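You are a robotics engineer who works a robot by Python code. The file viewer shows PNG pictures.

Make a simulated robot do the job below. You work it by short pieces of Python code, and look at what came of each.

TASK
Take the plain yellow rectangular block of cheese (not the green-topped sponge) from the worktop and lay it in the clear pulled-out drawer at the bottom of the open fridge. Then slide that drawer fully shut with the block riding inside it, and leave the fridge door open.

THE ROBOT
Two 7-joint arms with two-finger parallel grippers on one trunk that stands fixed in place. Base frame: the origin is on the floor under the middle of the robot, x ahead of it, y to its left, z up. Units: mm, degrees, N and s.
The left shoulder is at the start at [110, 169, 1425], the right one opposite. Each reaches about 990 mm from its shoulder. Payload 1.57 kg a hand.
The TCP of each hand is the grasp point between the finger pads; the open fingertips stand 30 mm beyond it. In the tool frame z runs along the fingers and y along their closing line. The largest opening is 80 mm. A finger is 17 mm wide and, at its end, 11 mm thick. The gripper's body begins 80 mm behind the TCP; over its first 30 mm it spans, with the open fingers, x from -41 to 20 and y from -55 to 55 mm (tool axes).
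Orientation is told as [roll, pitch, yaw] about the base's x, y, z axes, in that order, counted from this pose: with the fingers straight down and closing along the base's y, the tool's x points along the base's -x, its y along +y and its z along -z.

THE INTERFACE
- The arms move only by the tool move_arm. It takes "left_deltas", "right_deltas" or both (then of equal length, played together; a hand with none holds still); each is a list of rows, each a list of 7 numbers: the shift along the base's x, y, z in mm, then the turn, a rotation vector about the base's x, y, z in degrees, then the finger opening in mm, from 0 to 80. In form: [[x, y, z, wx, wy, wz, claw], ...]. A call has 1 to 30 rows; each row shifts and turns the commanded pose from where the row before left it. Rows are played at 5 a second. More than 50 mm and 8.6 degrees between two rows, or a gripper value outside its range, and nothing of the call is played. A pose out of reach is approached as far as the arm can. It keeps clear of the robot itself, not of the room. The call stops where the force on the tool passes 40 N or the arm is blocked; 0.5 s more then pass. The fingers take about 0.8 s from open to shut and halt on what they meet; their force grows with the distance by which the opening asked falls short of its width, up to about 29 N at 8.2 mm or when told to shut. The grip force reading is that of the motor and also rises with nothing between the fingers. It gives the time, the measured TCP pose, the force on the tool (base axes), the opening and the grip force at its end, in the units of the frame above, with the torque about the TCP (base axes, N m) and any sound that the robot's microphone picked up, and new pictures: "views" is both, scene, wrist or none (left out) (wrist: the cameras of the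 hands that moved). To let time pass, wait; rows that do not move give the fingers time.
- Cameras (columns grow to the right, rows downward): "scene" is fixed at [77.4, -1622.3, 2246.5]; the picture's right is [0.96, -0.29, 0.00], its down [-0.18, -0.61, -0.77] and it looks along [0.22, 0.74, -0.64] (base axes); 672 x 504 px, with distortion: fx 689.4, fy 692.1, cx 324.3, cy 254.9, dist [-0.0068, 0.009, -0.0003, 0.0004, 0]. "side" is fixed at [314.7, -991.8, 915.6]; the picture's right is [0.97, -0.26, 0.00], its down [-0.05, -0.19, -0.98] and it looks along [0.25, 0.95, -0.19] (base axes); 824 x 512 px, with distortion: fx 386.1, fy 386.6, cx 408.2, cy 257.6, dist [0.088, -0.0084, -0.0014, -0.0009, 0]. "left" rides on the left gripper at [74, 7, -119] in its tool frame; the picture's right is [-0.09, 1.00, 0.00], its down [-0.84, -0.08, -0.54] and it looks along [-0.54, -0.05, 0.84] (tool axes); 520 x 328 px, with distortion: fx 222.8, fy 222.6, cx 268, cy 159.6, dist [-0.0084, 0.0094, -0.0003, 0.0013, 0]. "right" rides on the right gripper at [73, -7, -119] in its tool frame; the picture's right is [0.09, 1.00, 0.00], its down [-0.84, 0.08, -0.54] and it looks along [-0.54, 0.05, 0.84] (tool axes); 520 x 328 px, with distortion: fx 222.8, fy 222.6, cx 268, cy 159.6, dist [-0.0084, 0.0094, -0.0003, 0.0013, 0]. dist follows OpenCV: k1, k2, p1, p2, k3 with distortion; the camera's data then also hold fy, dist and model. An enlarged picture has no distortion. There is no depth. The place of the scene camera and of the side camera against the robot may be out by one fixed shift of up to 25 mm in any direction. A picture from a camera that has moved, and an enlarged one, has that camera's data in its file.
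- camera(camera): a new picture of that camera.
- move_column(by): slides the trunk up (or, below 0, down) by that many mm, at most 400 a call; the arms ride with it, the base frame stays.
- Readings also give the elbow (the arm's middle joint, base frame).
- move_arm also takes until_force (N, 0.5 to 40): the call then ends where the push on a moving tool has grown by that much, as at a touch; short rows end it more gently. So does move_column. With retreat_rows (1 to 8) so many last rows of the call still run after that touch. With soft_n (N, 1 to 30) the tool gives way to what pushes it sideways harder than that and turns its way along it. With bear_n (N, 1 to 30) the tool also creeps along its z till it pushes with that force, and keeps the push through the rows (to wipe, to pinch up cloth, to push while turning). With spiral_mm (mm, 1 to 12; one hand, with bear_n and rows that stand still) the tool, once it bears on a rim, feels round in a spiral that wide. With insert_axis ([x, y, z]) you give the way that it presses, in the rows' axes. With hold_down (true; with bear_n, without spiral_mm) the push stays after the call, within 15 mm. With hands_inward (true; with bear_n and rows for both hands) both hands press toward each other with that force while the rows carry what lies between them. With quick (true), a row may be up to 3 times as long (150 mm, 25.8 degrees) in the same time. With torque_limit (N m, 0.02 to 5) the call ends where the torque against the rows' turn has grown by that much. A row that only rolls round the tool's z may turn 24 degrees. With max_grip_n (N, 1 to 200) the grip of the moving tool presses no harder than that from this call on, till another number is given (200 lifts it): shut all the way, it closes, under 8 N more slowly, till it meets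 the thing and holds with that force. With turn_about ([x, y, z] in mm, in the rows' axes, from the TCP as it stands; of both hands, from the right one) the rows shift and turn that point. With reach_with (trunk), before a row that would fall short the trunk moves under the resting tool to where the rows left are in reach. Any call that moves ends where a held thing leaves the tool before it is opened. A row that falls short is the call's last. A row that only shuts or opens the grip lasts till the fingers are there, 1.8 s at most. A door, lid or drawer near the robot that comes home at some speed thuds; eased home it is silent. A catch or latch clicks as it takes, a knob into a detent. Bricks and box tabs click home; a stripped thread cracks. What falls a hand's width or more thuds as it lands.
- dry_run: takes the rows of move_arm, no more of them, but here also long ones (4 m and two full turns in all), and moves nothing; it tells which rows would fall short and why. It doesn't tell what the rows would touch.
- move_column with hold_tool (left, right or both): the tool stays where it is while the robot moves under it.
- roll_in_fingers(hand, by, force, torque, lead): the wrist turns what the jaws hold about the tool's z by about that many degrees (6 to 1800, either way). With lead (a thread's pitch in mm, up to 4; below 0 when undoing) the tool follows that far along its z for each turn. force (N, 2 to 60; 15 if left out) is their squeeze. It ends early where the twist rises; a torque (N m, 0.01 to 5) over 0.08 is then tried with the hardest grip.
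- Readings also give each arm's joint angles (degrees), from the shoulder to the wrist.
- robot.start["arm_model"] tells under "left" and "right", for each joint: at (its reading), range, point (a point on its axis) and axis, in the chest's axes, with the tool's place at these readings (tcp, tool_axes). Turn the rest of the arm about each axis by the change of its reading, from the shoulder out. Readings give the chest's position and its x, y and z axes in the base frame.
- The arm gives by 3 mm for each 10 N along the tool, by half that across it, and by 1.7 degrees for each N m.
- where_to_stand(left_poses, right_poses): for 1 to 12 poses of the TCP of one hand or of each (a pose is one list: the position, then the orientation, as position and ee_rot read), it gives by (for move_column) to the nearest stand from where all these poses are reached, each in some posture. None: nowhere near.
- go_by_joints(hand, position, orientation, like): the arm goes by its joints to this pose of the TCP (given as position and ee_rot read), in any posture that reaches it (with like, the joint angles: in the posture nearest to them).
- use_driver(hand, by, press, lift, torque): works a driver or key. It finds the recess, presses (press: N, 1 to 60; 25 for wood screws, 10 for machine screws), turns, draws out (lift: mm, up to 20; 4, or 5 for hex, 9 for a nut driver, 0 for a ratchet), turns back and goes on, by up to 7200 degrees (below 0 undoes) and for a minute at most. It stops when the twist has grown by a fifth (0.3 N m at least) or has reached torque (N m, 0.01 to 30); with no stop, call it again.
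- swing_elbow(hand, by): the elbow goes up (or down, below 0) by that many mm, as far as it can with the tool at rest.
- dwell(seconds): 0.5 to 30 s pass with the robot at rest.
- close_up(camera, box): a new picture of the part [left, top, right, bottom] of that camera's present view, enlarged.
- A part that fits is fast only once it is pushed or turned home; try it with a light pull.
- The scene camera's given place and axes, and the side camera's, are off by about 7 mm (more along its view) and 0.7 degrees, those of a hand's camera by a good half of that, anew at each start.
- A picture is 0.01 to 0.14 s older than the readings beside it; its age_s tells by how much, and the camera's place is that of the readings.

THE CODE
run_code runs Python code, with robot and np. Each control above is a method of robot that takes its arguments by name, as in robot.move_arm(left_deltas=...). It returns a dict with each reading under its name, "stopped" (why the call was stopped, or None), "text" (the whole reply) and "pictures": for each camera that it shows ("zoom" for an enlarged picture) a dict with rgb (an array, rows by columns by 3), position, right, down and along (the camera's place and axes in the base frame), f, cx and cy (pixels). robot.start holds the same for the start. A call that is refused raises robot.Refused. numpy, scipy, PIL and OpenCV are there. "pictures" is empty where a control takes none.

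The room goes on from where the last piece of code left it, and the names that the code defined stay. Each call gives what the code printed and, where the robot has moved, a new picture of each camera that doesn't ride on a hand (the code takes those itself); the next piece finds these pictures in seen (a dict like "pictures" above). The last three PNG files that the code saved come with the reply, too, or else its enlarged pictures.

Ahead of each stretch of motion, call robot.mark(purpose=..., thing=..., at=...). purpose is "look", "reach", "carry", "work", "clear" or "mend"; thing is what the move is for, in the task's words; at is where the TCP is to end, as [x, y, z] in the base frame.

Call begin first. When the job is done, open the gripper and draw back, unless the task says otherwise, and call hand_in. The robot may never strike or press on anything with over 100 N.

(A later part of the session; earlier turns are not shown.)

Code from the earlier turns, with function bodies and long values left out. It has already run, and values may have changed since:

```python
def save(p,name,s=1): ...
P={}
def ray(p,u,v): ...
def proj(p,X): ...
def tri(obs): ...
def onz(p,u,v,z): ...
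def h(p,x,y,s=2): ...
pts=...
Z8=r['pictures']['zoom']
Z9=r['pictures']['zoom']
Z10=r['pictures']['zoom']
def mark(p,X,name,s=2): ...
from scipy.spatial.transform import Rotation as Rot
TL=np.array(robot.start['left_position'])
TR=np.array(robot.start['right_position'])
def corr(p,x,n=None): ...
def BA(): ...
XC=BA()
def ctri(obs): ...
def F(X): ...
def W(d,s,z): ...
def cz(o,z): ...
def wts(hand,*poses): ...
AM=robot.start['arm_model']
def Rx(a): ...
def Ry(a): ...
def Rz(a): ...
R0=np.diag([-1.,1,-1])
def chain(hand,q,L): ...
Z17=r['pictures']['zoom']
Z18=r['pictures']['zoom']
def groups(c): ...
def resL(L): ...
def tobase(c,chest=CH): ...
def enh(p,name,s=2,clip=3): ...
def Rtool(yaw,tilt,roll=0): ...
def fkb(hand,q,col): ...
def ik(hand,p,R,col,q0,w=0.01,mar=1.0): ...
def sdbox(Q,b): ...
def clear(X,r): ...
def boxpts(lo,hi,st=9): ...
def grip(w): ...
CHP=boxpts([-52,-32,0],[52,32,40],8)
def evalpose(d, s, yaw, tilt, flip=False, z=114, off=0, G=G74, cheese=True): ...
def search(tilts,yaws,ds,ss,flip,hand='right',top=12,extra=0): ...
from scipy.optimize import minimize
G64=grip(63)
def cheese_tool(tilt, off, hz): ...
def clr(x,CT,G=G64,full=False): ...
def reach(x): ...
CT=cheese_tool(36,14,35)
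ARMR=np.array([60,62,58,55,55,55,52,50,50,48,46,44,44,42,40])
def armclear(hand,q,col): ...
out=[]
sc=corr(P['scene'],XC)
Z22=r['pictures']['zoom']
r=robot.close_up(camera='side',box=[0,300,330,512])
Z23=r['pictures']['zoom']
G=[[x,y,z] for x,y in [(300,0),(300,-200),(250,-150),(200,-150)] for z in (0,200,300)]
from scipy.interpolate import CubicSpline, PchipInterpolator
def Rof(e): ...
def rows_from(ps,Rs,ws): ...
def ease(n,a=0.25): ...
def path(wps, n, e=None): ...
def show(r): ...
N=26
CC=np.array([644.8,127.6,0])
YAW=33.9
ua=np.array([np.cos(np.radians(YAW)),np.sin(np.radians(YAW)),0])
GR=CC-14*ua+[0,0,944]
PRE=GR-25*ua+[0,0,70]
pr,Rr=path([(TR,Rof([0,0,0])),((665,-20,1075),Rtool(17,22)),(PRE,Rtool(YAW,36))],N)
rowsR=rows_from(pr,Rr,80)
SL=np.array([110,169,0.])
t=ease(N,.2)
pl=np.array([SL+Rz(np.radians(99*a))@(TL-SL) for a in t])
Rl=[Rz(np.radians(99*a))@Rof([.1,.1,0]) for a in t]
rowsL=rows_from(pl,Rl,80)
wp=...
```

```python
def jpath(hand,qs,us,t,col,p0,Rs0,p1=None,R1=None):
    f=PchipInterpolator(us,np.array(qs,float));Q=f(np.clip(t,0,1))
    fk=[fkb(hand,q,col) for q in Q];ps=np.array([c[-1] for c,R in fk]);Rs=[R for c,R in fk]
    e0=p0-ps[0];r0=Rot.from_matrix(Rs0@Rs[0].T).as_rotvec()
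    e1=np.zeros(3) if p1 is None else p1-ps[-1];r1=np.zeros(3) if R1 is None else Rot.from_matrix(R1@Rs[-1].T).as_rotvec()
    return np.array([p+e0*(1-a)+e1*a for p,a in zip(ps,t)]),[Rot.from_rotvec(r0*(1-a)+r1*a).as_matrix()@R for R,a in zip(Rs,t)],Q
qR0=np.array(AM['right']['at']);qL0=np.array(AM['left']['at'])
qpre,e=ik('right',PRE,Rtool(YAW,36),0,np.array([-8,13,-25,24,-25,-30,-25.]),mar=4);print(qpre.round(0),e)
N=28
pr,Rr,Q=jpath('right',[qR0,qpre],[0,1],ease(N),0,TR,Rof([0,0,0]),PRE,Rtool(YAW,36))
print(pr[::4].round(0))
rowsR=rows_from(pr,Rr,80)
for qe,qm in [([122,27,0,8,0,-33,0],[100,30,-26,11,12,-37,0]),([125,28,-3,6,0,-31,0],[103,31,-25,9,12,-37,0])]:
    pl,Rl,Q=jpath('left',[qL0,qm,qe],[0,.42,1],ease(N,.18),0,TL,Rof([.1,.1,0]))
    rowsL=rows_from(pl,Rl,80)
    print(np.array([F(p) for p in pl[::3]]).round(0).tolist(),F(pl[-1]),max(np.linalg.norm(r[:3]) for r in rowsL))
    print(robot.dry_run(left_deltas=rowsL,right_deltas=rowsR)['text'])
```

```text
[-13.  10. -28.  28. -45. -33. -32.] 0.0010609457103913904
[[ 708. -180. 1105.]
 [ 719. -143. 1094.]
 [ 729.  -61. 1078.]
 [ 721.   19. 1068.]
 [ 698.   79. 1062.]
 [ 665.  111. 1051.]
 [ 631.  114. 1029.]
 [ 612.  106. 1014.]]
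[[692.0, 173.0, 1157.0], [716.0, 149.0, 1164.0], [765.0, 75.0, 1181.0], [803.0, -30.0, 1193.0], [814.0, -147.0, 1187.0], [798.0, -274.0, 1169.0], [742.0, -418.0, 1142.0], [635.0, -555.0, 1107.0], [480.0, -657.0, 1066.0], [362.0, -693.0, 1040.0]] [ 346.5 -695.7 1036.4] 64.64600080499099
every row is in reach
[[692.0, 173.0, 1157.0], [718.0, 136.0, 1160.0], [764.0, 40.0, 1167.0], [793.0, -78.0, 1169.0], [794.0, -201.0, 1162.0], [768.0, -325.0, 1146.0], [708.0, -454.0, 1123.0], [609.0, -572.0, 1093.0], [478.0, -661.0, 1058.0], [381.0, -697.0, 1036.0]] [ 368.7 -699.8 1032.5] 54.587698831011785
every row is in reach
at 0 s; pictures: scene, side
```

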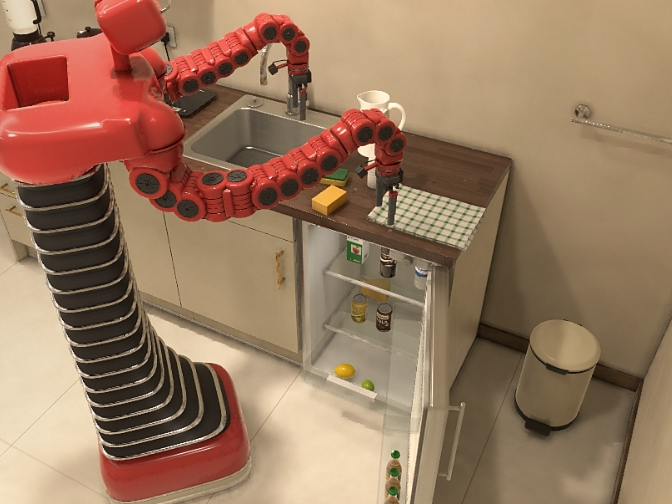

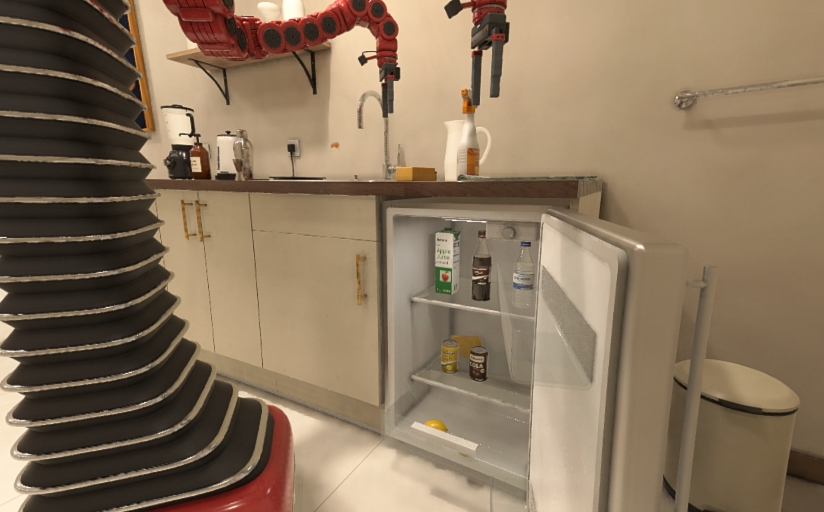

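```python
print('bottle base',cz(h(Z10,335,255,1.5),912),cz(h(P['right'],965,362),925),cz(h(P['left'],415,400),925))
BOT=cz(h(Z10,335,255,1.5),912)
o,dv=ray(corr(Z8,XC),*h(Z8,772,513,1.5)[1:]);print('nozzle ray',[(o+dv*(y-o[1])/dv[1]).round(0) for y in (80,120,160)])
o,dv=ray(corr(Z8,XC),*h(Z8,820,640,1.5)[1:]);print('neck ray',[(o+dv*(y-o[1])/dv[1]).round(0) for y in (80,120,160,200)])
N=28
SR=np.array([110,-169,0.])
def pol(S,az,r,z): return S+[r*np.cos(np.radians(az)),r*np.sin(np.radians(az)),z]
for mid in [[(pol(SR,8,600,1068),Rtool(9,6)),(pol(SR,19,592,1038),Rtool(22,19))],[(pol(SR,8,606,1070),Rtool(9,8)),(pol(SR,19,598,1040),Rtool(22,22))]]:
    pr,Rr=path([(TR,Rof([0,0,0]))]+mid+[(PRE,Rtool(YAW,36))],N)
    rowsR=rows_from(pr,Rr,80);print(pr[::4].round(0).tolist(),robot.dry_run(right_deltas=rowsR)['text'][:200])
for wps in [[(40,548,1130,24,0),(65,565,1090,58,2),(92,590,1050,90,4),(120,595,1040,118,4)],[(40,545,1130,22,0),(65,555,1085,55,0),(92,580,1040,88,0),(120,590,1020,118,0)]]:
    pl,Rl=path([(TL,Rof([.1,.1,0]))]+[(pol(SL,a,r,z),Rtool(y,t)) for a,r,z,y,t in wps],N,ease(N,.18))
    rowsL=rows_from(pl,Rl,80)
    print(np.array([F(p) for p in pl[::3]]).round(0).tolist(),F(pl[-1]),max(np.linalg.norm(r[:3]) for r in rowsL))
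    print(robot.dry_run(left_deltas=rowsL)['text'][:250])
```

```text
bottle base [821.  190.1 912. ] [834.3 197.6 925. ] [857.  212.7 925. ]
nozzle ray [array([ 768.,   80., 1151.]), array([ 784.,  120., 1160.]), array([ 801.,  160., 1169.])]
neck ray [array([ 791.,   80., 1101.]), array([ 809.,  120., 1108.]), array([ 826.,  160., 1116.]), array([ 843.,  200., 1123.])]
[[708.0, -180.0, 1105.0], [707.0, -155.0, 1094.0], [705.0, -102.0, 1073.0], [697.0, -47.0, 1057.0], [678.0, 5.0, 1043.0], [655.0, 51.0, 1030.0], [627.0, 90.0, 1019.0], [612.0, 106.0, 1014.0]] every row is in reach
[[708.0, -180.0, 1105.0], [709.0, -155.0, 1095.0], [710.0, -102.0, 1076.0], [705.0, -48.0, 1059.0], [685.0, 4.0, 1046.0], [661.0, 51.0, 1032.0], [630.0, 89.0, 1020.0], [612.0, 106.0, 1014.0]] every row is in reach
[[692.0, 173.0, 1157.0], [713.0, 123.0, 1149.0], [741.0, 16.0, 1132.0], [749.0, -100.0, 1113.0], [734.0, -217.0, 1094.0], [693.0, -326.0, 1074.0], [632.0, -435.0, 1055.0], [548.0, -519.0, 1046.0], [441.0, -583.0, 1041.0], [360.0, -614.0, 1040.0]] [ 349.1 -617.7 1040. ] 42.64356974529279
left hand would fall short: row 26, 28 (row 26: joint 1, 6 at its end (1 is at the shoulder); short by 30.0 mm and 2.0 degrees; another posture of the arm reaches the last pose; with reach_with the robot looks for a place from which the rows are in r
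[[692.0, 173.0, 1157.0], [712.0, 122.0, 1149.0], [739.0, 14.0, 1132.0], [743.0, -102.0, 1111.0], [724.0, -216.0, 1088.0], [682.0, -325.0, 1066.0], [623.0, -431.0, 1046.0], [540.0, -513.0, 1033.0], [437.0, -577.0, 1024.0], [359.0, -609.0, 1020.0]] [ 347.8 -612.8 1020. ] 41.733058359547464
every row is in reach
at 0 s; pictures: scene, side
```

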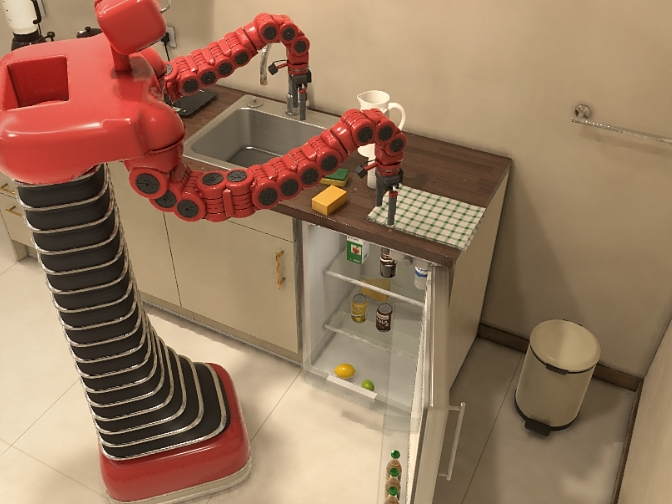

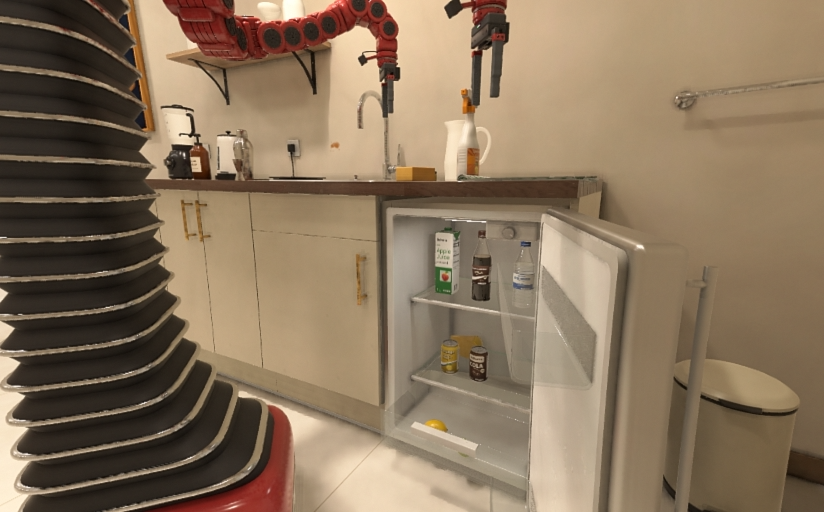

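```python
print('kettle',*[F(v) if i==0 else v for i,v in enumerate(ctri([(P['scene'],88,30),h(Z18,428,548,1.5)]))])
print('syrup',*[F(v) if i==0 else v for i,v in enumerate(ctri([(P['scene'],51,34),h(Z18,303,560,1.5)]))])
print('scale',F(cz(h(Z17,320,368),915)),F(cz(h(Z17,452,275),915)))
o,dv=ray(corr(Z18,XC),*h(Z18,482,640,1.5)[1:]);print('shaker ray',[F(o+dv*k).round(0).tolist() for k in (1600,1700,1800,1900,2000)])
print('spout',ctri([h(Z8,87,748,1.5),h(Z9,68,325,1.5)]))
pr,Rr=path([(TR,Rof([0,0,0])),(pol(SR,8,600,1068),Rtool(9,6)),(pol(SR,19,592,1038),Rtool(22,19)),(PRE,Rtool(YAW,36))],N)
rowsR=rows_from(pr,Rr,80)
pl,Rl=path([(TL,Rof([.1,.1,0]))]+[(pol(SL,a,r,z),Rtool(y,t)) for a,r,z,y,t in [(40,530,1120,22,0),(65,545,1080,55,0),(92,575,1040,88,0),(120,590,1020,118,0)]],N,ease(N,.18))
rowsL=rows_from(pl,Rl,80);print(max(F(p)[0] for p in pl))
print(robot.dry_run(left_deltas=rowsL,right_deltas=rowsR)['text'])
mark(corr(P['scene'],XC),[[*p[:2],909] for p in pl[::2]],'a.png',2)
```

```text
kettle [ 873.9 -908.9 1146.4] [2.0, 2.0]
syrup [  797.5 -1040.4  1132.9] [1.9, 1.9]
scale [ 801.8 -405.2  915. ] [1014.9 -403.   915. ]
shaker ray [[496.0, -330.0, 1001.0], [557.0, -409.0, 1007.0], [618.0, -488.0, 1013.0], [678.0, -567.0, 1018.0], [739.0, -646.0, 1024.0]]
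spout (array([ 557. ,  627.3, 1117.5]), [0.1, 0.1])
728.3
every row is in reach
at 0 s; pictures: scene, side, a.png
```

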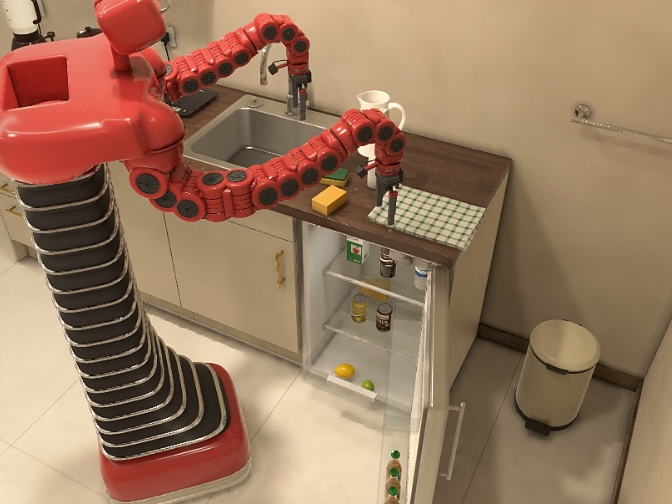

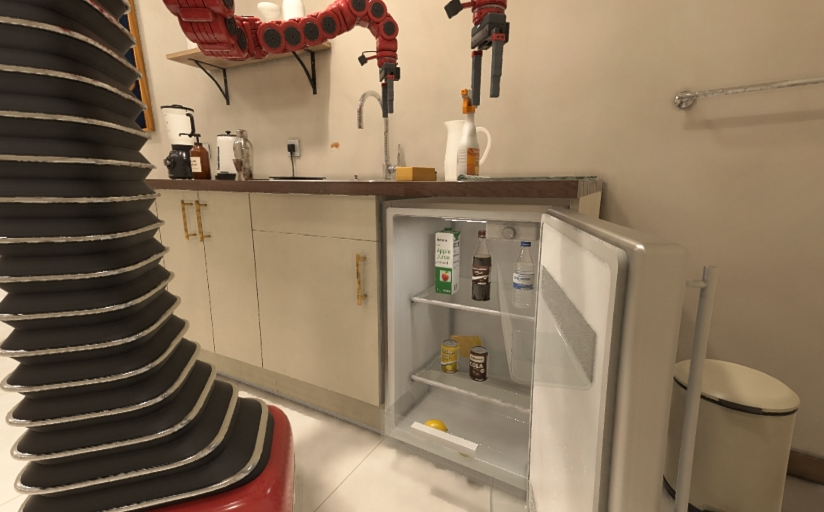

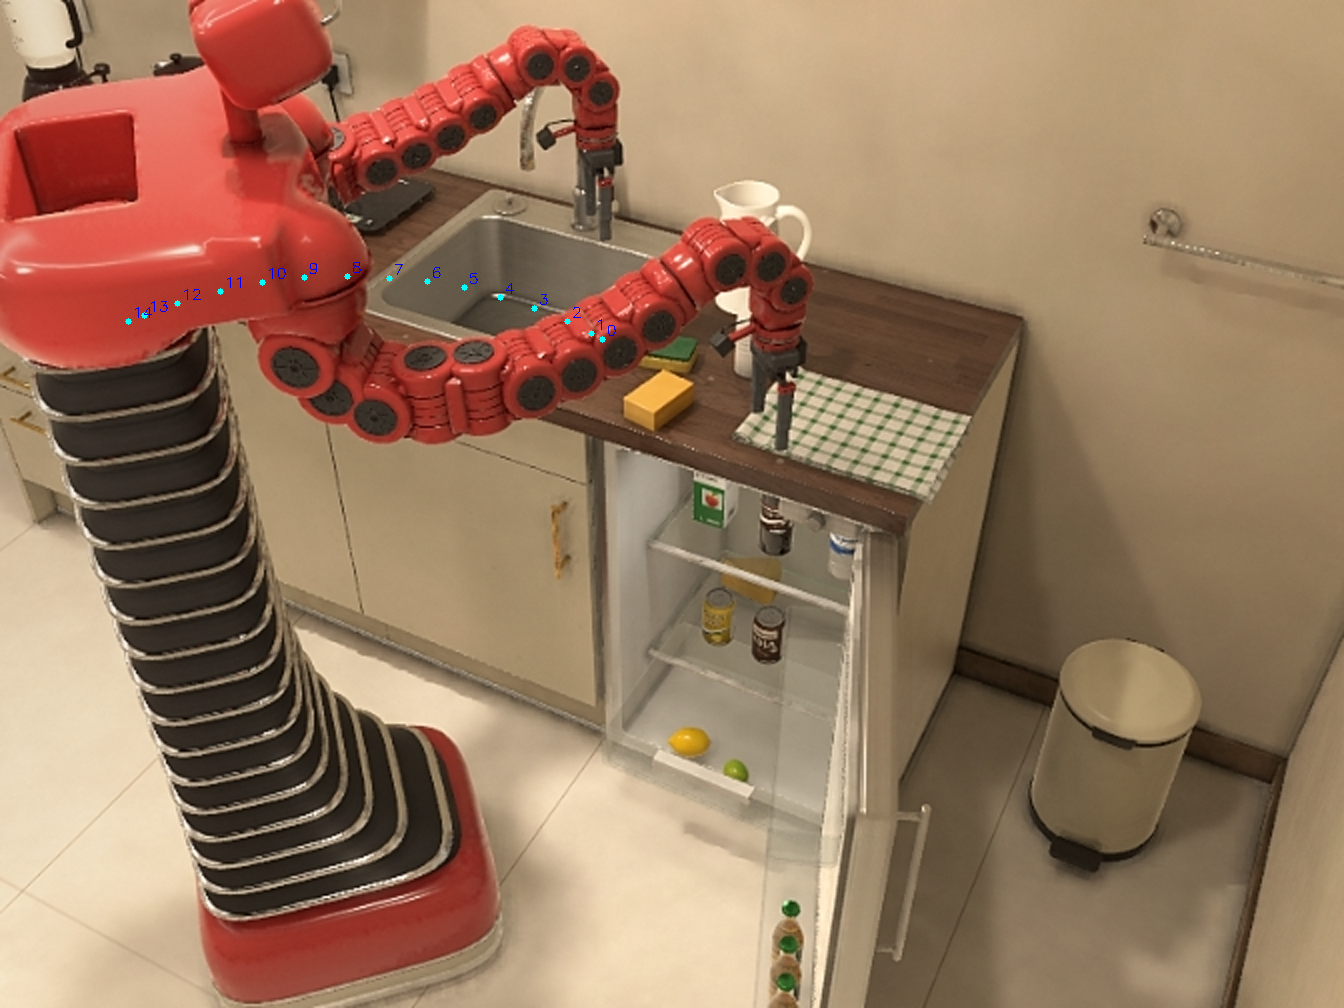

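```python
ks=list(range(1600,2401,100))
o,d1=ray(corr(Z18,XC),*h(Z18,482,535,1.5)[1:]);o,d2=ray(corr(Z18,XC),*h(Z18,464,657,1.5)[1:])
print([F(o+d1*k).round(0).tolist() for k in ks]);print([F(o+d2*k).round(0).tolist() for k in ks])
r=robot.close_up(camera='scene',box=[0,0,220,150]); Z24=r['pictures']['zoom']
mark(corr(Z24,XC,'scene'),[o+d1*k for k in ks]+[o+d2*k for k in ks],'a.png',1.8)
r=robot.close_up(camera='side',box=[195,115,300,190]); save(r['pictures']['zoom'],'b.png',1.3)
```

```text
[[497.0, -320.0, 1087.0], [558.0, -398.0, 1098.0], [619.0, -477.0, 1109.0], [680.0, -555.0, 1120.0], [740.0, -634.0, 1131.0], [802.0, -712.0, 1142.0], [862.0, -791.0, 1153.0], [924.0, -869.0, 1164.0], [984.0, -948.0, 1175.0]]
[[484.0, -340.0, 987.0], [544.0, -419.0, 992.0], [604.0, -499.0, 996.0], [664.0, -579.0, 1001.0], [725.0, -659.0, 1006.0], [785.0, -738.0, 1011.0], [845.0, -818.0, 1016.0], [905.0, -898.0, 1020.0], [966.0, -977.0, 1025.0]]
at 0 s; pictures: a.png, b.png
```

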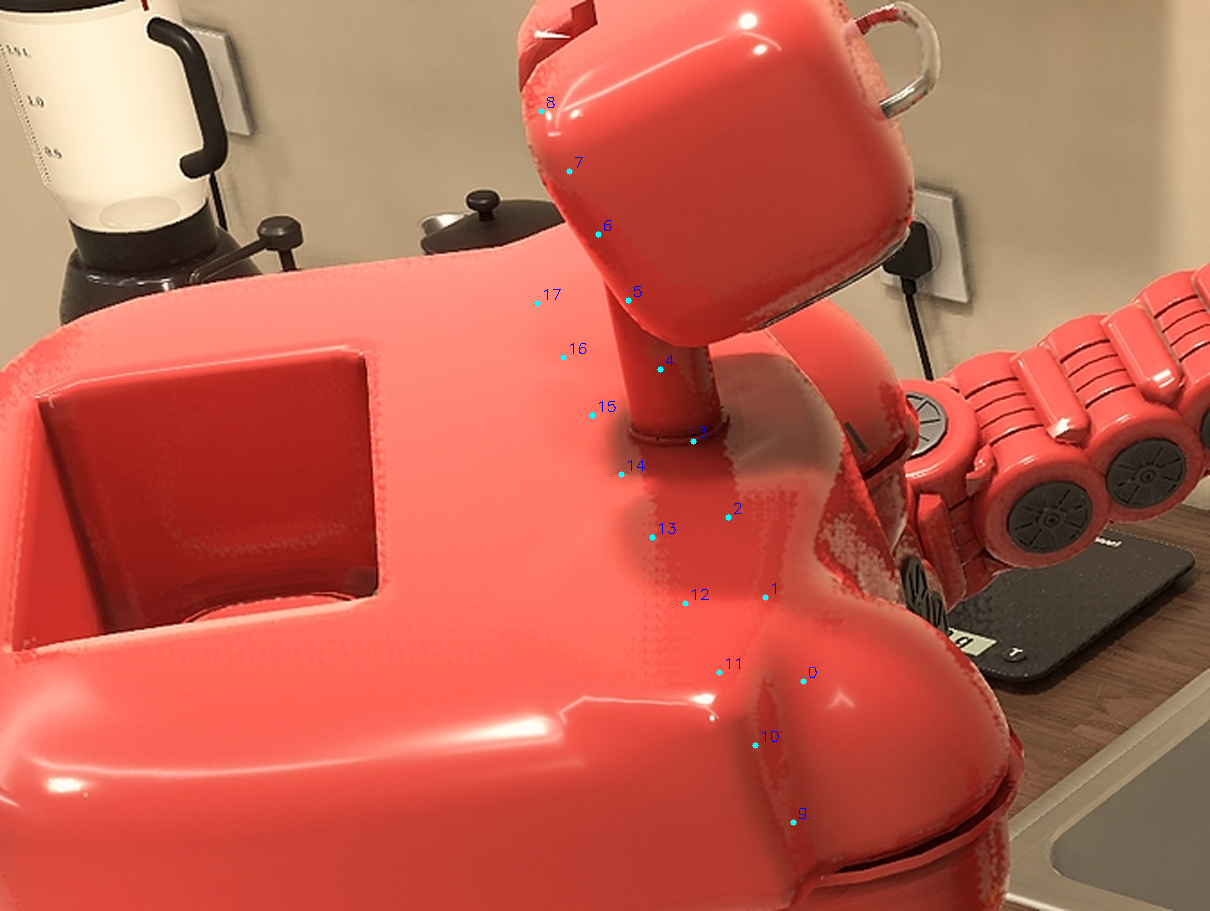

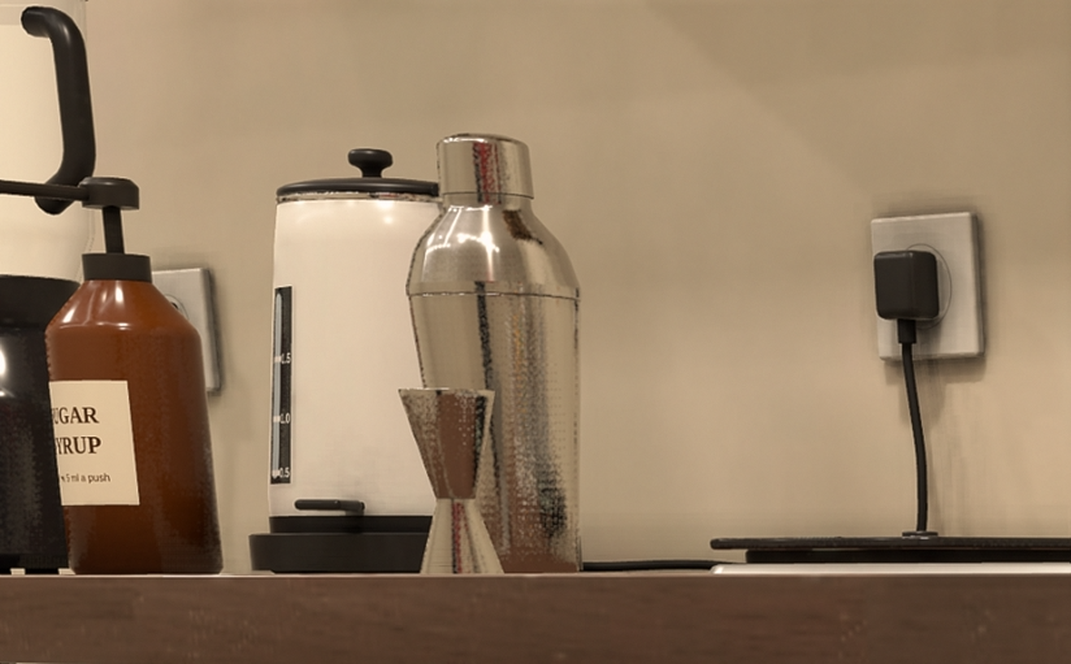

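```python
N=18
pr,Rr=path([(TR,Rof([0,0,0])),(pol(SR,8,600,1068),Rtool(9,6)),(pol(SR,19,592,1038),Rtool(22,19)),(PRE,Rtool(YAW,36))],N)
rowsR=rows_from(pr,Rr,80)
pl,Rl=path([(TL,Rof([.1,.1,0]))]+[(pol(SL,a,r,z),Rtool(y,t)) for a,r,z,y,t in [(43,534,1135,38,0),(67,548,1115,78,0)]],N)
rowsL=rows_from(pl,Rl,80);print(max(F(p)[0] for p in pl),F(pl[-1]),np.abs(rowsL).max(0).round(1),np.abs(rowsR).max(0).round(1))
dr=robot.dry_run(left_deltas=rowsL,right_deltas=rowsR)['text'];print(dr)
if dr.startswith('every row'):
    robot.mark(purpose='reach',thing='block of cheese',at=[float(v) for v in GR])
    r=robot.move_arm(left_deltas=rowsL,right_deltas=rowsR,views='wrist');show(r);S1=r
    cmdR=(pr[-1],Rr[-1]);cmdL=(pl[-1],Rl[-1])
    save(r['pictures']['right'],'a.png',2);save(r['pictures']['left'],'b.png',2)
```

```text
731.5 [ 704.5 -249.5 1115. ] [24.  24.5  3.2  0.   0.   5.4 80. ] [11.2 21.9  8.3  1.6  2.9  2.5 80. ]
every row is in reach
stopped: None
  time_s 5.4
  left_position [322.3, 673.2, 1116.1]
  left_ee_rot [-0.3, 0.0, 77.9]
  left_contact_force [0.5, -1.2, -0.2]
  left_moment [-0.02, 0.01, -0.05]
  left_gripper_width 79.9
  left_finger_force 0.1
  left_joint angles [116.1, 32.5, -31.7, 6.5, 7.8, -39.7, 28.8]
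  left_elbow [191.5, 527.3, 1335.3]
  right_position [612.3, 106.0, 1014.7]
  right_ee_rot [-0.1, -36.0, 34.0]
  right_contact_force [0.0, -0.3, 0.8]
  right_moment [-0.01, 0.05, 0.04]
  right_gripper_width 79.9
  right_finger_force 0.0
  right_joint angles [-11.4, 10.2, -29.5, 27.3, -46.7, -33.3, -33.0]
  right_elbow [314.1, 28.8, 1135.6]
  left joints allow a turn about the tool's z of [200.0, -140.0]
  right joints allow a turn about the tool's z of [200.0, -190.0]
  trunk travel left (down, up) [-738.0, 152.0]
  chest position [2.0, 2.0, 1340.5]
at 5 s; pictures: scene, side, a.png, b.png
```

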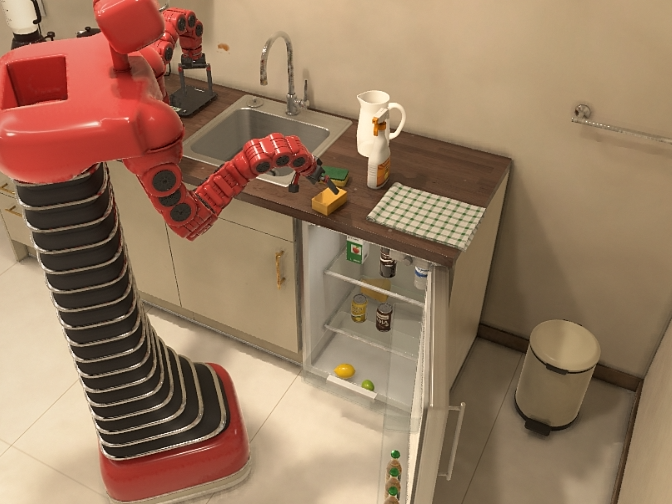

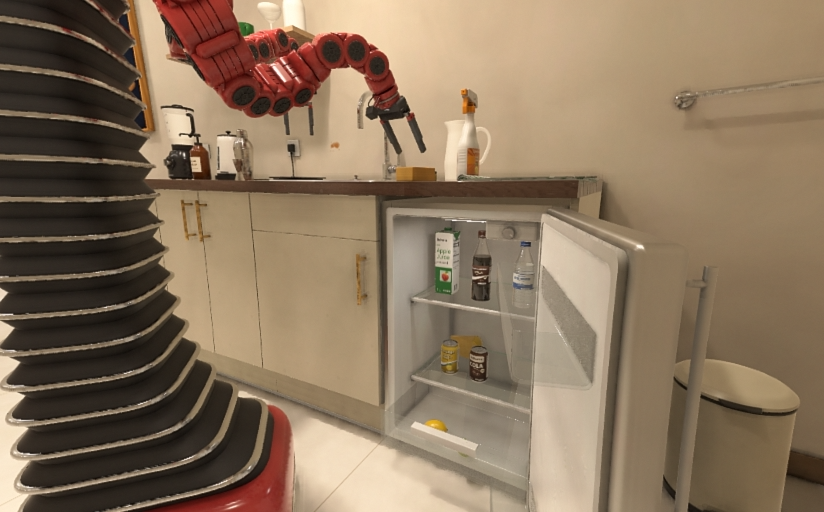

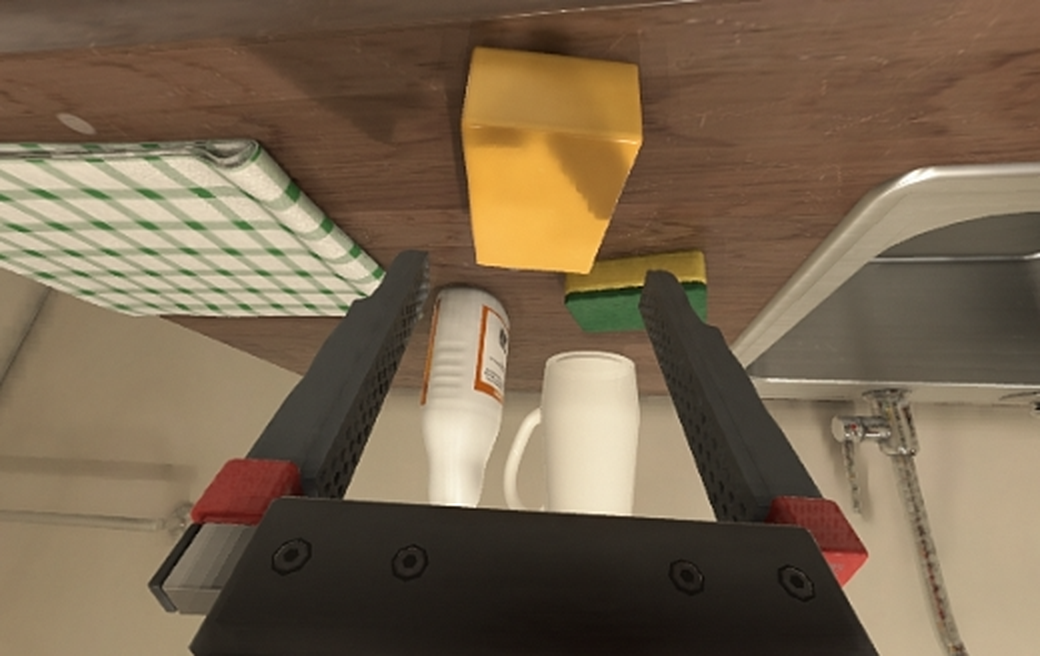

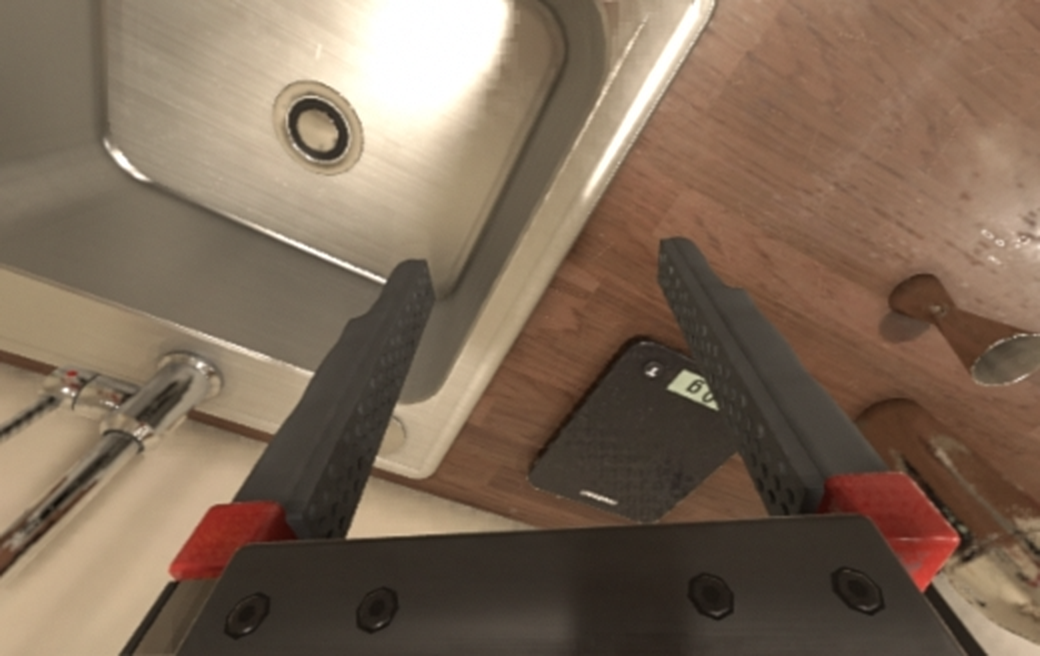

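```python
# hand-camera correction carried in the camera's own frame
def hcorr(p,n):
    p0=P[n];q0=corr(p0,XC,n)
    A0=np.stack([p0['right'],p0['down'],p0['along']],1);B0=np.stack([q0['right'],q0['down'],q0['along']],1)
    dR=A0.T@B0;dp=A0.T@(q0['position']-p0['position'])
    A=np.stack([p['right'],p['down'],p['along']],1);B=A@dR;q=dict(p)
    q['right'],q['down'],q['along']=B.T;q['position']=p['position']+A@dp;return q
pL=hcorr(S1['pictures']['left'],'left')
print('jigger',F(onz(*h(pL,918,298),909)),'shaker',F(onz(*h(pL,900,440),909)))
r=robot.close_up(camera='right',box=[180,10,370,150]);Za=r['pictures']['zoom']
Cc=np.array([ctri(pts[k])[0] for k in ['A','B','C','D','A_','B_']])
mark(hcorr(Za,'right'),Cc,'a.png',2)
print(proj(Za,Cc).round(1)*2,proj(hcorr(Za,'right'),Cc).round(1)*2)
```

```text
jigger [ 654.5 -587.1  909. ] shaker [ 778.3 -721.8  909. ]
[[736.  247.4]
 [306.2 205.6]
 [346.4 554. ]
 [608.  574.6]
 [725.6  64.2]
 [340.2  23.8]] [[736.  264.8]
 [313.  223.8]
 [350.2 562.4]
 [609.6 583. ]
 [725.8  83. ]
 [346.2  43.6]]
at 5 s; pictures: a.png
```

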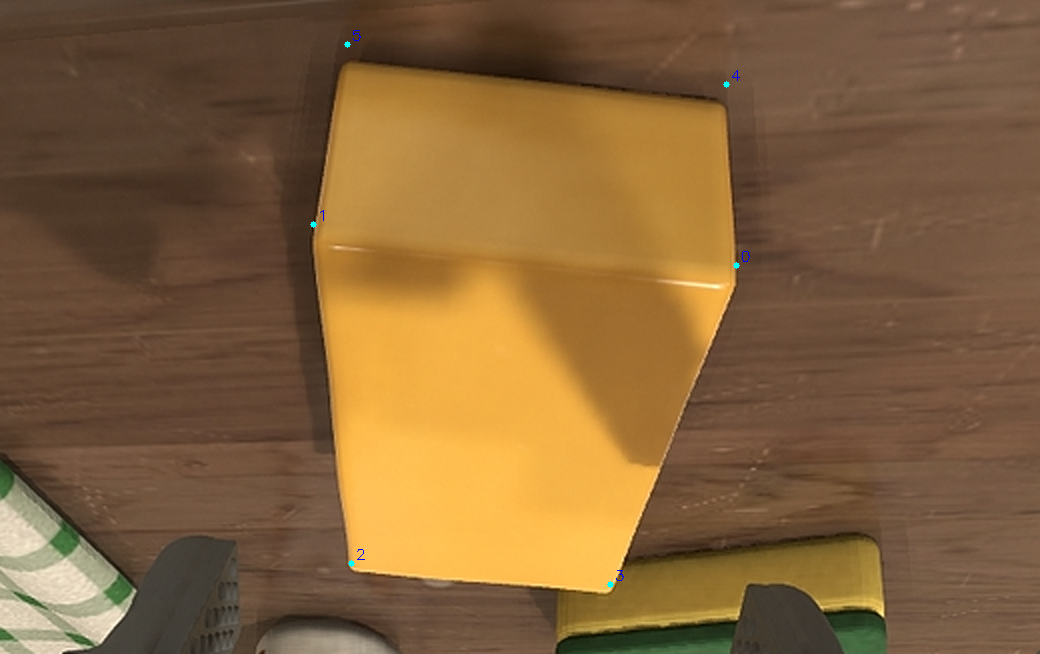

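```python
GR[2]=945
pr,Rr=path([cmdR,(GR-4*ua+[0,0,22],Rtool(YAW,36)),(GR,Rtool(YAW,36))],7)
rowsR=rows_from(pr,Rr,80)+[[0,0,0,0,0,0,80]]
r=robot.move_arm(right_deltas=rowsR,views='wrist');print(r['stopped'],r['right_position'],r['right_ee_rot'],r['right_contact_force']);cmdR=(pr[-1],Rr[-1])
save(r['pictures']['right'],'a.png',2)
if r['stopped'] is None and np.linalg.norm(r['right_contact_force'])<4:
    r=robot.move_arm(right_deltas=[[0,0,0,0,0,0,0],[0,0,0,0,0,0,0]],max_grip_n=20,views='wrist');show(r);S2=r
    save(r['pictures']['right'],'b.png',2)
    r=robot.close_up(camera='side',box=[360,110,470,195]);Zb=r['pictures']['zoom'];save(Zb,'c.png',1.3)
```

```text
None [633.8, 120.6, 946.8] [-0.1, -35.8, 33.9] [-0.6, -0.7, 0.1]
stopped: None
  time_s 8.6
  left_position [322.4, 673.1, 1115.9]
  left_ee_rot [-0.3, 0.0, 77.9]
  left_contact_force [0.3, 1.5, 0.2]
  left_mean force [0.2, -0.05, -0.23]
  left_moment [0.01, 0.01, 0.04]
  left_gripper_width 79.9
  left_finger_force 0.1
  left_joint angles [116.0, 32.5, -31.7, 6.5, 7.8, -39.7, 28.8]
  left_elbow [191.5, 527.3, 1335.3]
  right_position [632.1, 117.8, 945.4]
  right_ee_rot [0.2, -36.0, 33.6]
  right_contact_force [0.4, 0.3, 1.6]
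  right_mean force [-0.27, 0.16, 0.3]
  right_moment [0.01, -0.02, 0.0]
  right_gripper_width 62.1
  right_finger_force 16.7
  right_joint angles [-2.7, 8.7, -28.8, 22.6, -39.7, -28.2, -27.8]
  right_elbow [319.5, 15.1, 1101.9]
  right joints allow a turn about the tool's z of [200.0, -180.0]
  trunk travel left (down, up) [-738.0, 152.0]
  chest position [2.1, 2.0, 1340.5]
at 9 s; pictures: scene, side, a.png, b.png, c.png
```

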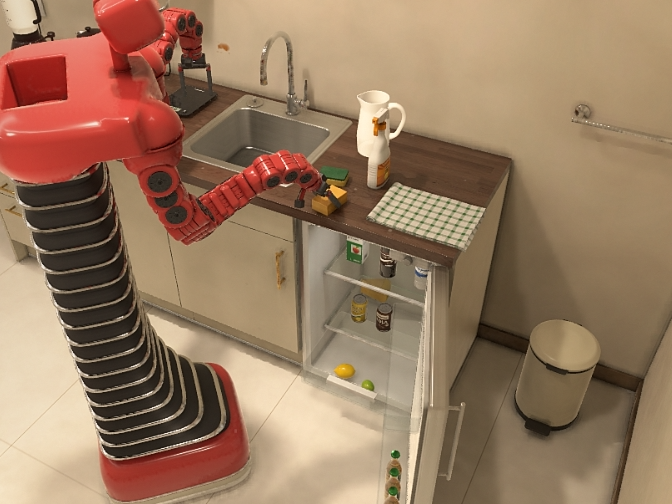

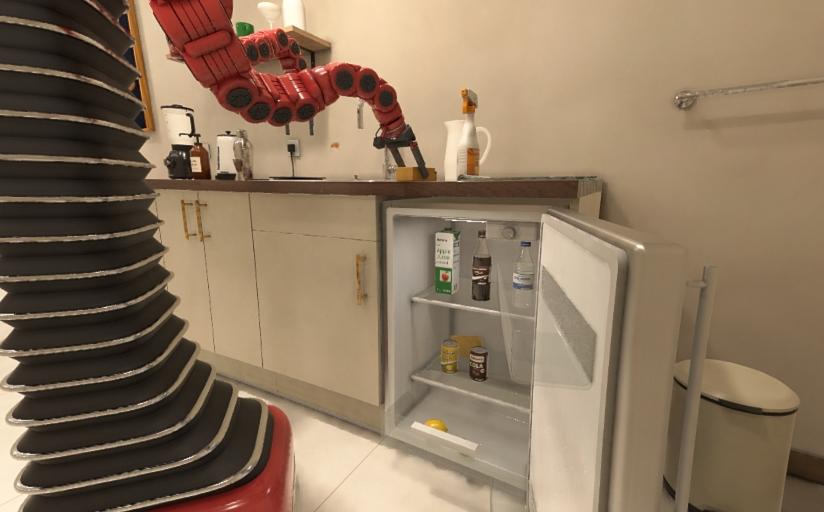

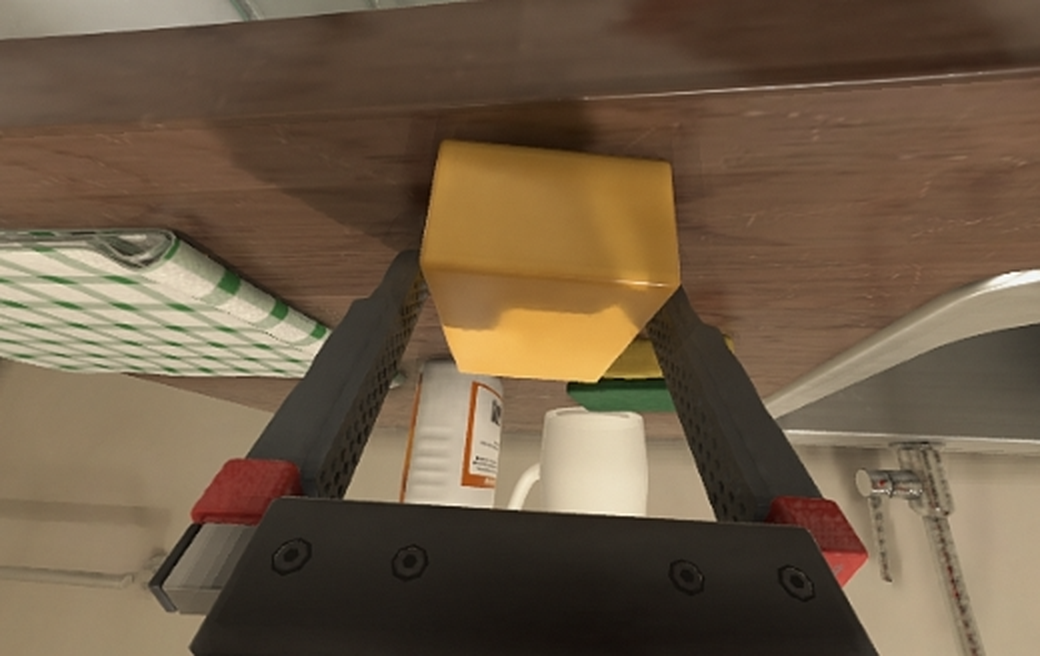

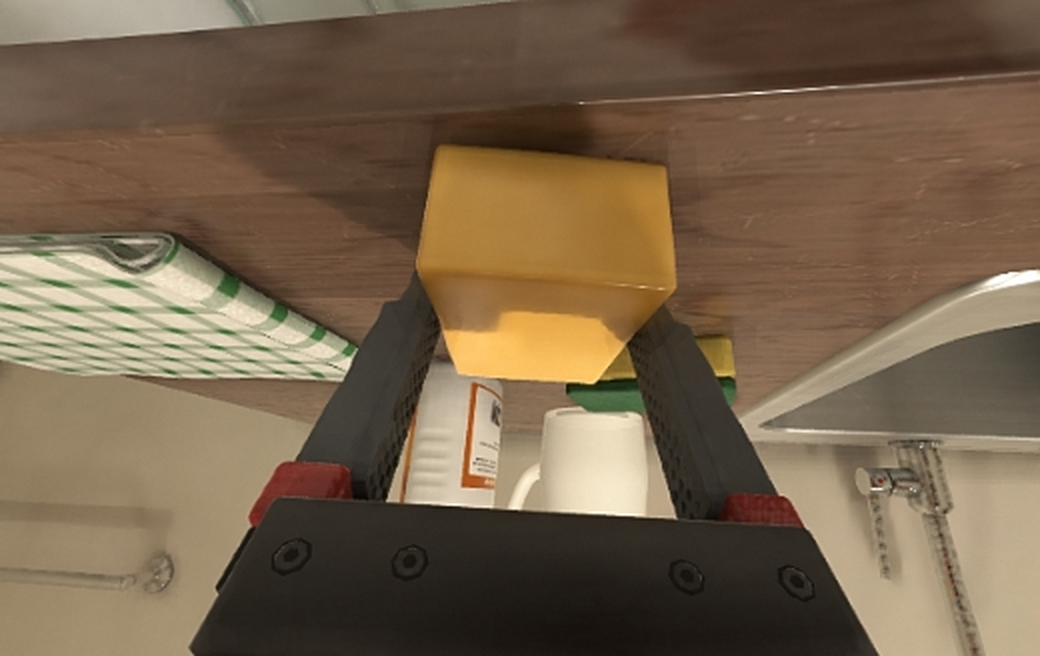

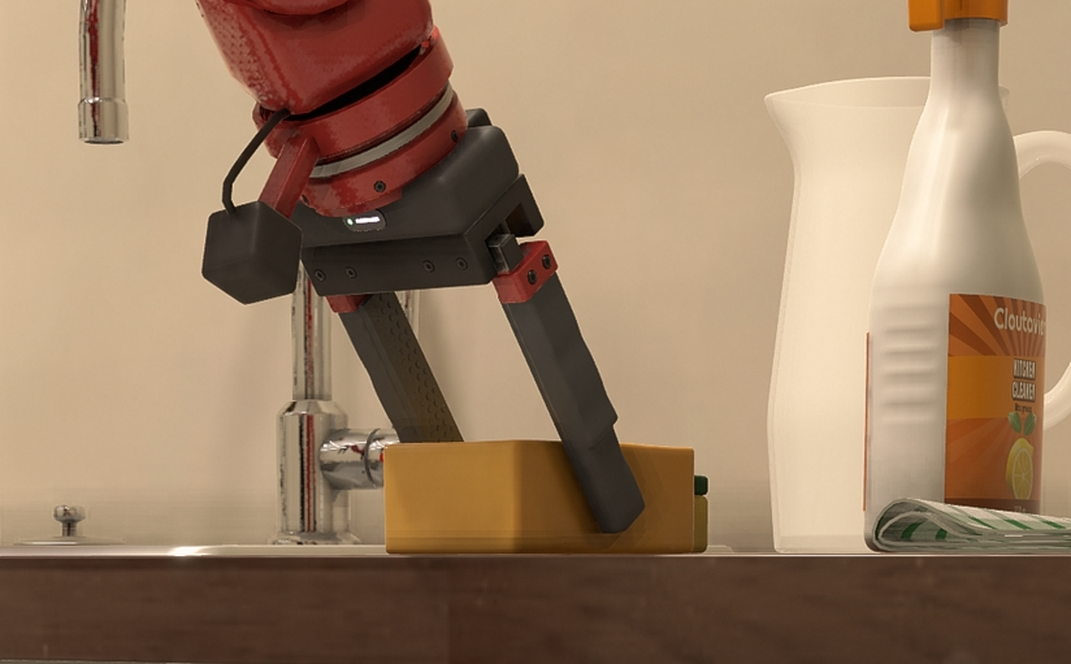

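```python
CT=cheese_tool(36,14,36)
qn=np.array(S2['right_joint angles'])
for tgt in [(365,440,975,22,34),(365,470,980,22,34),(365,500,985,22,32)]:
    d,s,z,yaw,t=tgt
    q,e=ik('right',W(d,s,z),Rtool(yaw,t),0,qn,mar=2)
    N=16
    pr,Rr=path([cmdR,(GR+[-4,-4,32],Rtool(YAW,36)),(W(460,(362+s)/2-10,990),Rtool(29,35)),(W(d,s,z),Rtool(yaw,t))],N)
    rowsR=rows_from(pr,Rr,0)
    print(tgt,q.round(0),round(e,1),min(clr([d,s,z+c,yaw,t],CT,full=True) for c in [-40,-60,-90,-120,-300,-400]),robot.dry_run(right_deltas=rowsR)['text'][:150])
for wps in [[(92,575,1060,98,0),(119,590,1015,120,0)],[(92,585,1050,98,2),(119,600,1010,120,2)]]:
    pl,Rl=path([cmdL]+[(pol(SL,a,r,z),Rtool(y,t)) for a,r,z,y,t in wps],N)
    rowsL=rows_from(pl,Rl,80);print(F(pl[-1]),max(np.linalg.norm(r[:3]) for r in rowsL),robot.dry_run(left_deltas=rowsL)['text'][:200])
```

```text
(365, 440, 975, 22, 34) [-11.   6. -34.  35. -60. -33. -54.] 0.0 (np.float64(39.7), 'c_worktop') every row is in reach
(365, 470, 980, 22, 34) [ -4.   6. -34.  34. -57. -34. -55.] 0.0 (np.float64(39.7), 'c_worktop') every row is in reach
(365, 500, 985, 22, 32) [  5.   8. -34.  31. -56. -35. -54.] 0.0 (np.float64(39.6), 'c_worktop') every row is in reach
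[ 357.8 -610.1 1015. ] 41.17988765426711 every row is in reach
[ 360.5 -619.7 1010. ] 42.269816336532834 every row is in reach
at 9 s; pictures: scene, side
```

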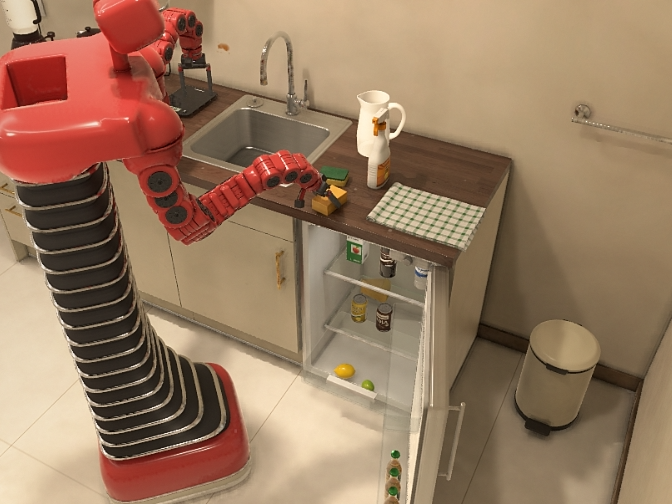

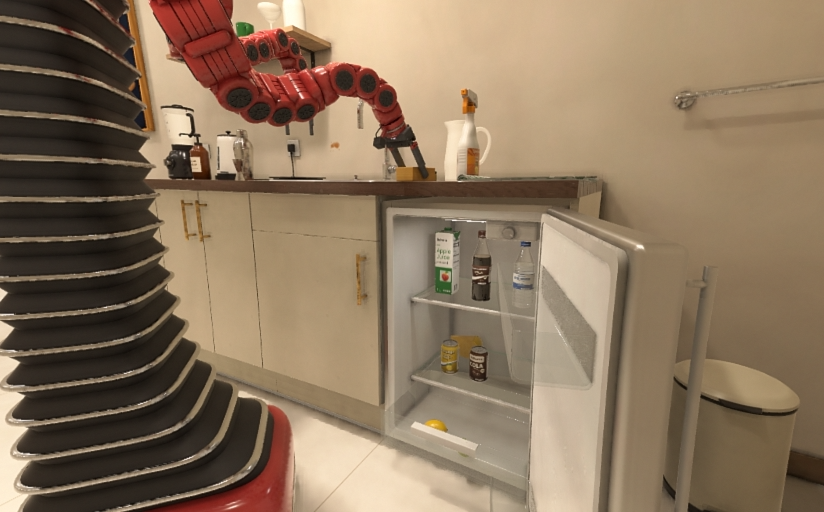

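```python
d,s,z,yaw,t=365,470,983,22,34
N=17
pr,Rr=path([cmdR,(GR+[-4,-4,32],Rtool(YAW,36)),(W(460,408,992),Rtool(29,35)),(W(d,s,z),Rtool(yaw,t))],N)
rowsR=rows_from(pr,Rr,0)
pl,Rl=path([cmdL]+[(pol(SL,a,r,z),Rtool(y,t)) for a,r,z,y,t in [(92,575,1060,98,0),(120,590,1015,120,0)]],N)
rowsL=rows_from(pl,Rl,80)
dr=robot.dry_run(left_deltas=rowsL,right_deltas=rowsR)['text'];print(dr)
if dr.startswith('every row'):
    robot.mark(purpose='carry',thing='block of cheese',at=[float(v) for v in W(638,372,116)])
    r=robot.move_arm(left_deltas=rowsL,right_deltas=rowsR,views='wrist');show(r);S3=r
    cmdR=(pr[-1],Rr[-1]);cmdL=(pl[-1],Rl[-1])
    save(r['pictures']['right'],'a.png',2);save(r['pictures']['left'],'b.png',2)
    for hnd in ['left','right']:
        q=np.array(r[hnd+'_joint angles']);c,R=fkb(hnd,q,0)
        print(hnd,np.array([F(x) for x in c]).round(0).tolist(),[armclear(hnd,q,col) for col in [0,-200,-400,-600,-738]])
```

```text
every row is in reach
stopped: None
  time_s 13.2
  left_position [-187.2, 680.0, 1016.2]
  left_ee_rot [-0.4, -0.2, 120.2]
  left_contact_force [0.0, 0.5, -0.1]
  left_moment [0.01, -0.04, 0.0]
  left_gripper_width 79.9
  left_finger_force 0.1
  left_joint angles [140.2, 25.4, -14.3, 10.0, -7.0, -39.1, 4.5]
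  left_elbow [-106.4, 501.6, 1232.3]
  right_position [588.7, -76.0, 984.6]
  right_ee_rot [0.2, -34.0, 22.0]
  right_contact_force [0.1, -0.1, -2.9]
  right_moment [-0.02, 0.03, 0.01]
  right_gripper_width 61.6
  right_finger_force 15.6
  right_joint angles [-4.5, 6.8, -29.0, 34.0, -50.1, -36.3, -51.1]
  right_elbow [311.2, -25.0, 1117.9]
  left joints allow a turn about the tool's z of [170.0, -160.0]
  right joints allow a turn about the tool's z of [220.0, -130.0]
  trunk travel left (down, up) [-738.0, 152.0]
  chest position [1.9, 1.5, 1340.0]
left [[199.0, -43.0, 1424.0], [199.0, -45.0, 1334.0], [197.0, -67.0, 1288.0], [192.0, -112.0, 1251.0], [187.0, -168.0, 1237.0], [196.0, -224.0, 1224.0], [218.0, -273.0, 1212.0], [240.0, -325.0, 1210.0], [261.0, -379.0, 1218.0], [281.0, -433.0, 1237.0], [298.0, -481.0, 1264.0], [314.0, -527.0, 1289.0], [332.0, -580.0, 1278.0], [344.0, -615.0, 1234.0], [345.0, -615.0, 1174.0], [346.0, -616.0, 1019.0]] [(256, 'worktop'), (108, 'worktop'), (96, 'worktop'), (131, 'fridgeL'), (131, 'fridgeL')]
right [[-40.0, 198.0, 1424.0], [-38.0, 199.0, 1334.0], [-34.0, 203.0, 1283.0], [-23.0, 212.0, 1226.0], [-8.0, 224.0, 1172.0], [24.0, 214.0, 1124.0], [61.0, 185.0, 1097.0], [116.0, 180.0, 1085.0], [170.0, 201.0, 1092.0], [204.0, 243.0, 1119.0], [204.0, 290.0, 1154.0], [204.0, 334.0, 1187.0], [222.0, 388.0, 1191.0], [252.0, 429.0, 1165.0], [283.0, 442.0, 1115.0], [363.0, 475.0, 986.0]] [(243, 'worktop'), (155, 'worktop'), (204, 'worktop'), (215, 'upbin'), (187, 'handle')]
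at 13 s; pictures: scene, side, a.png, b.png
```

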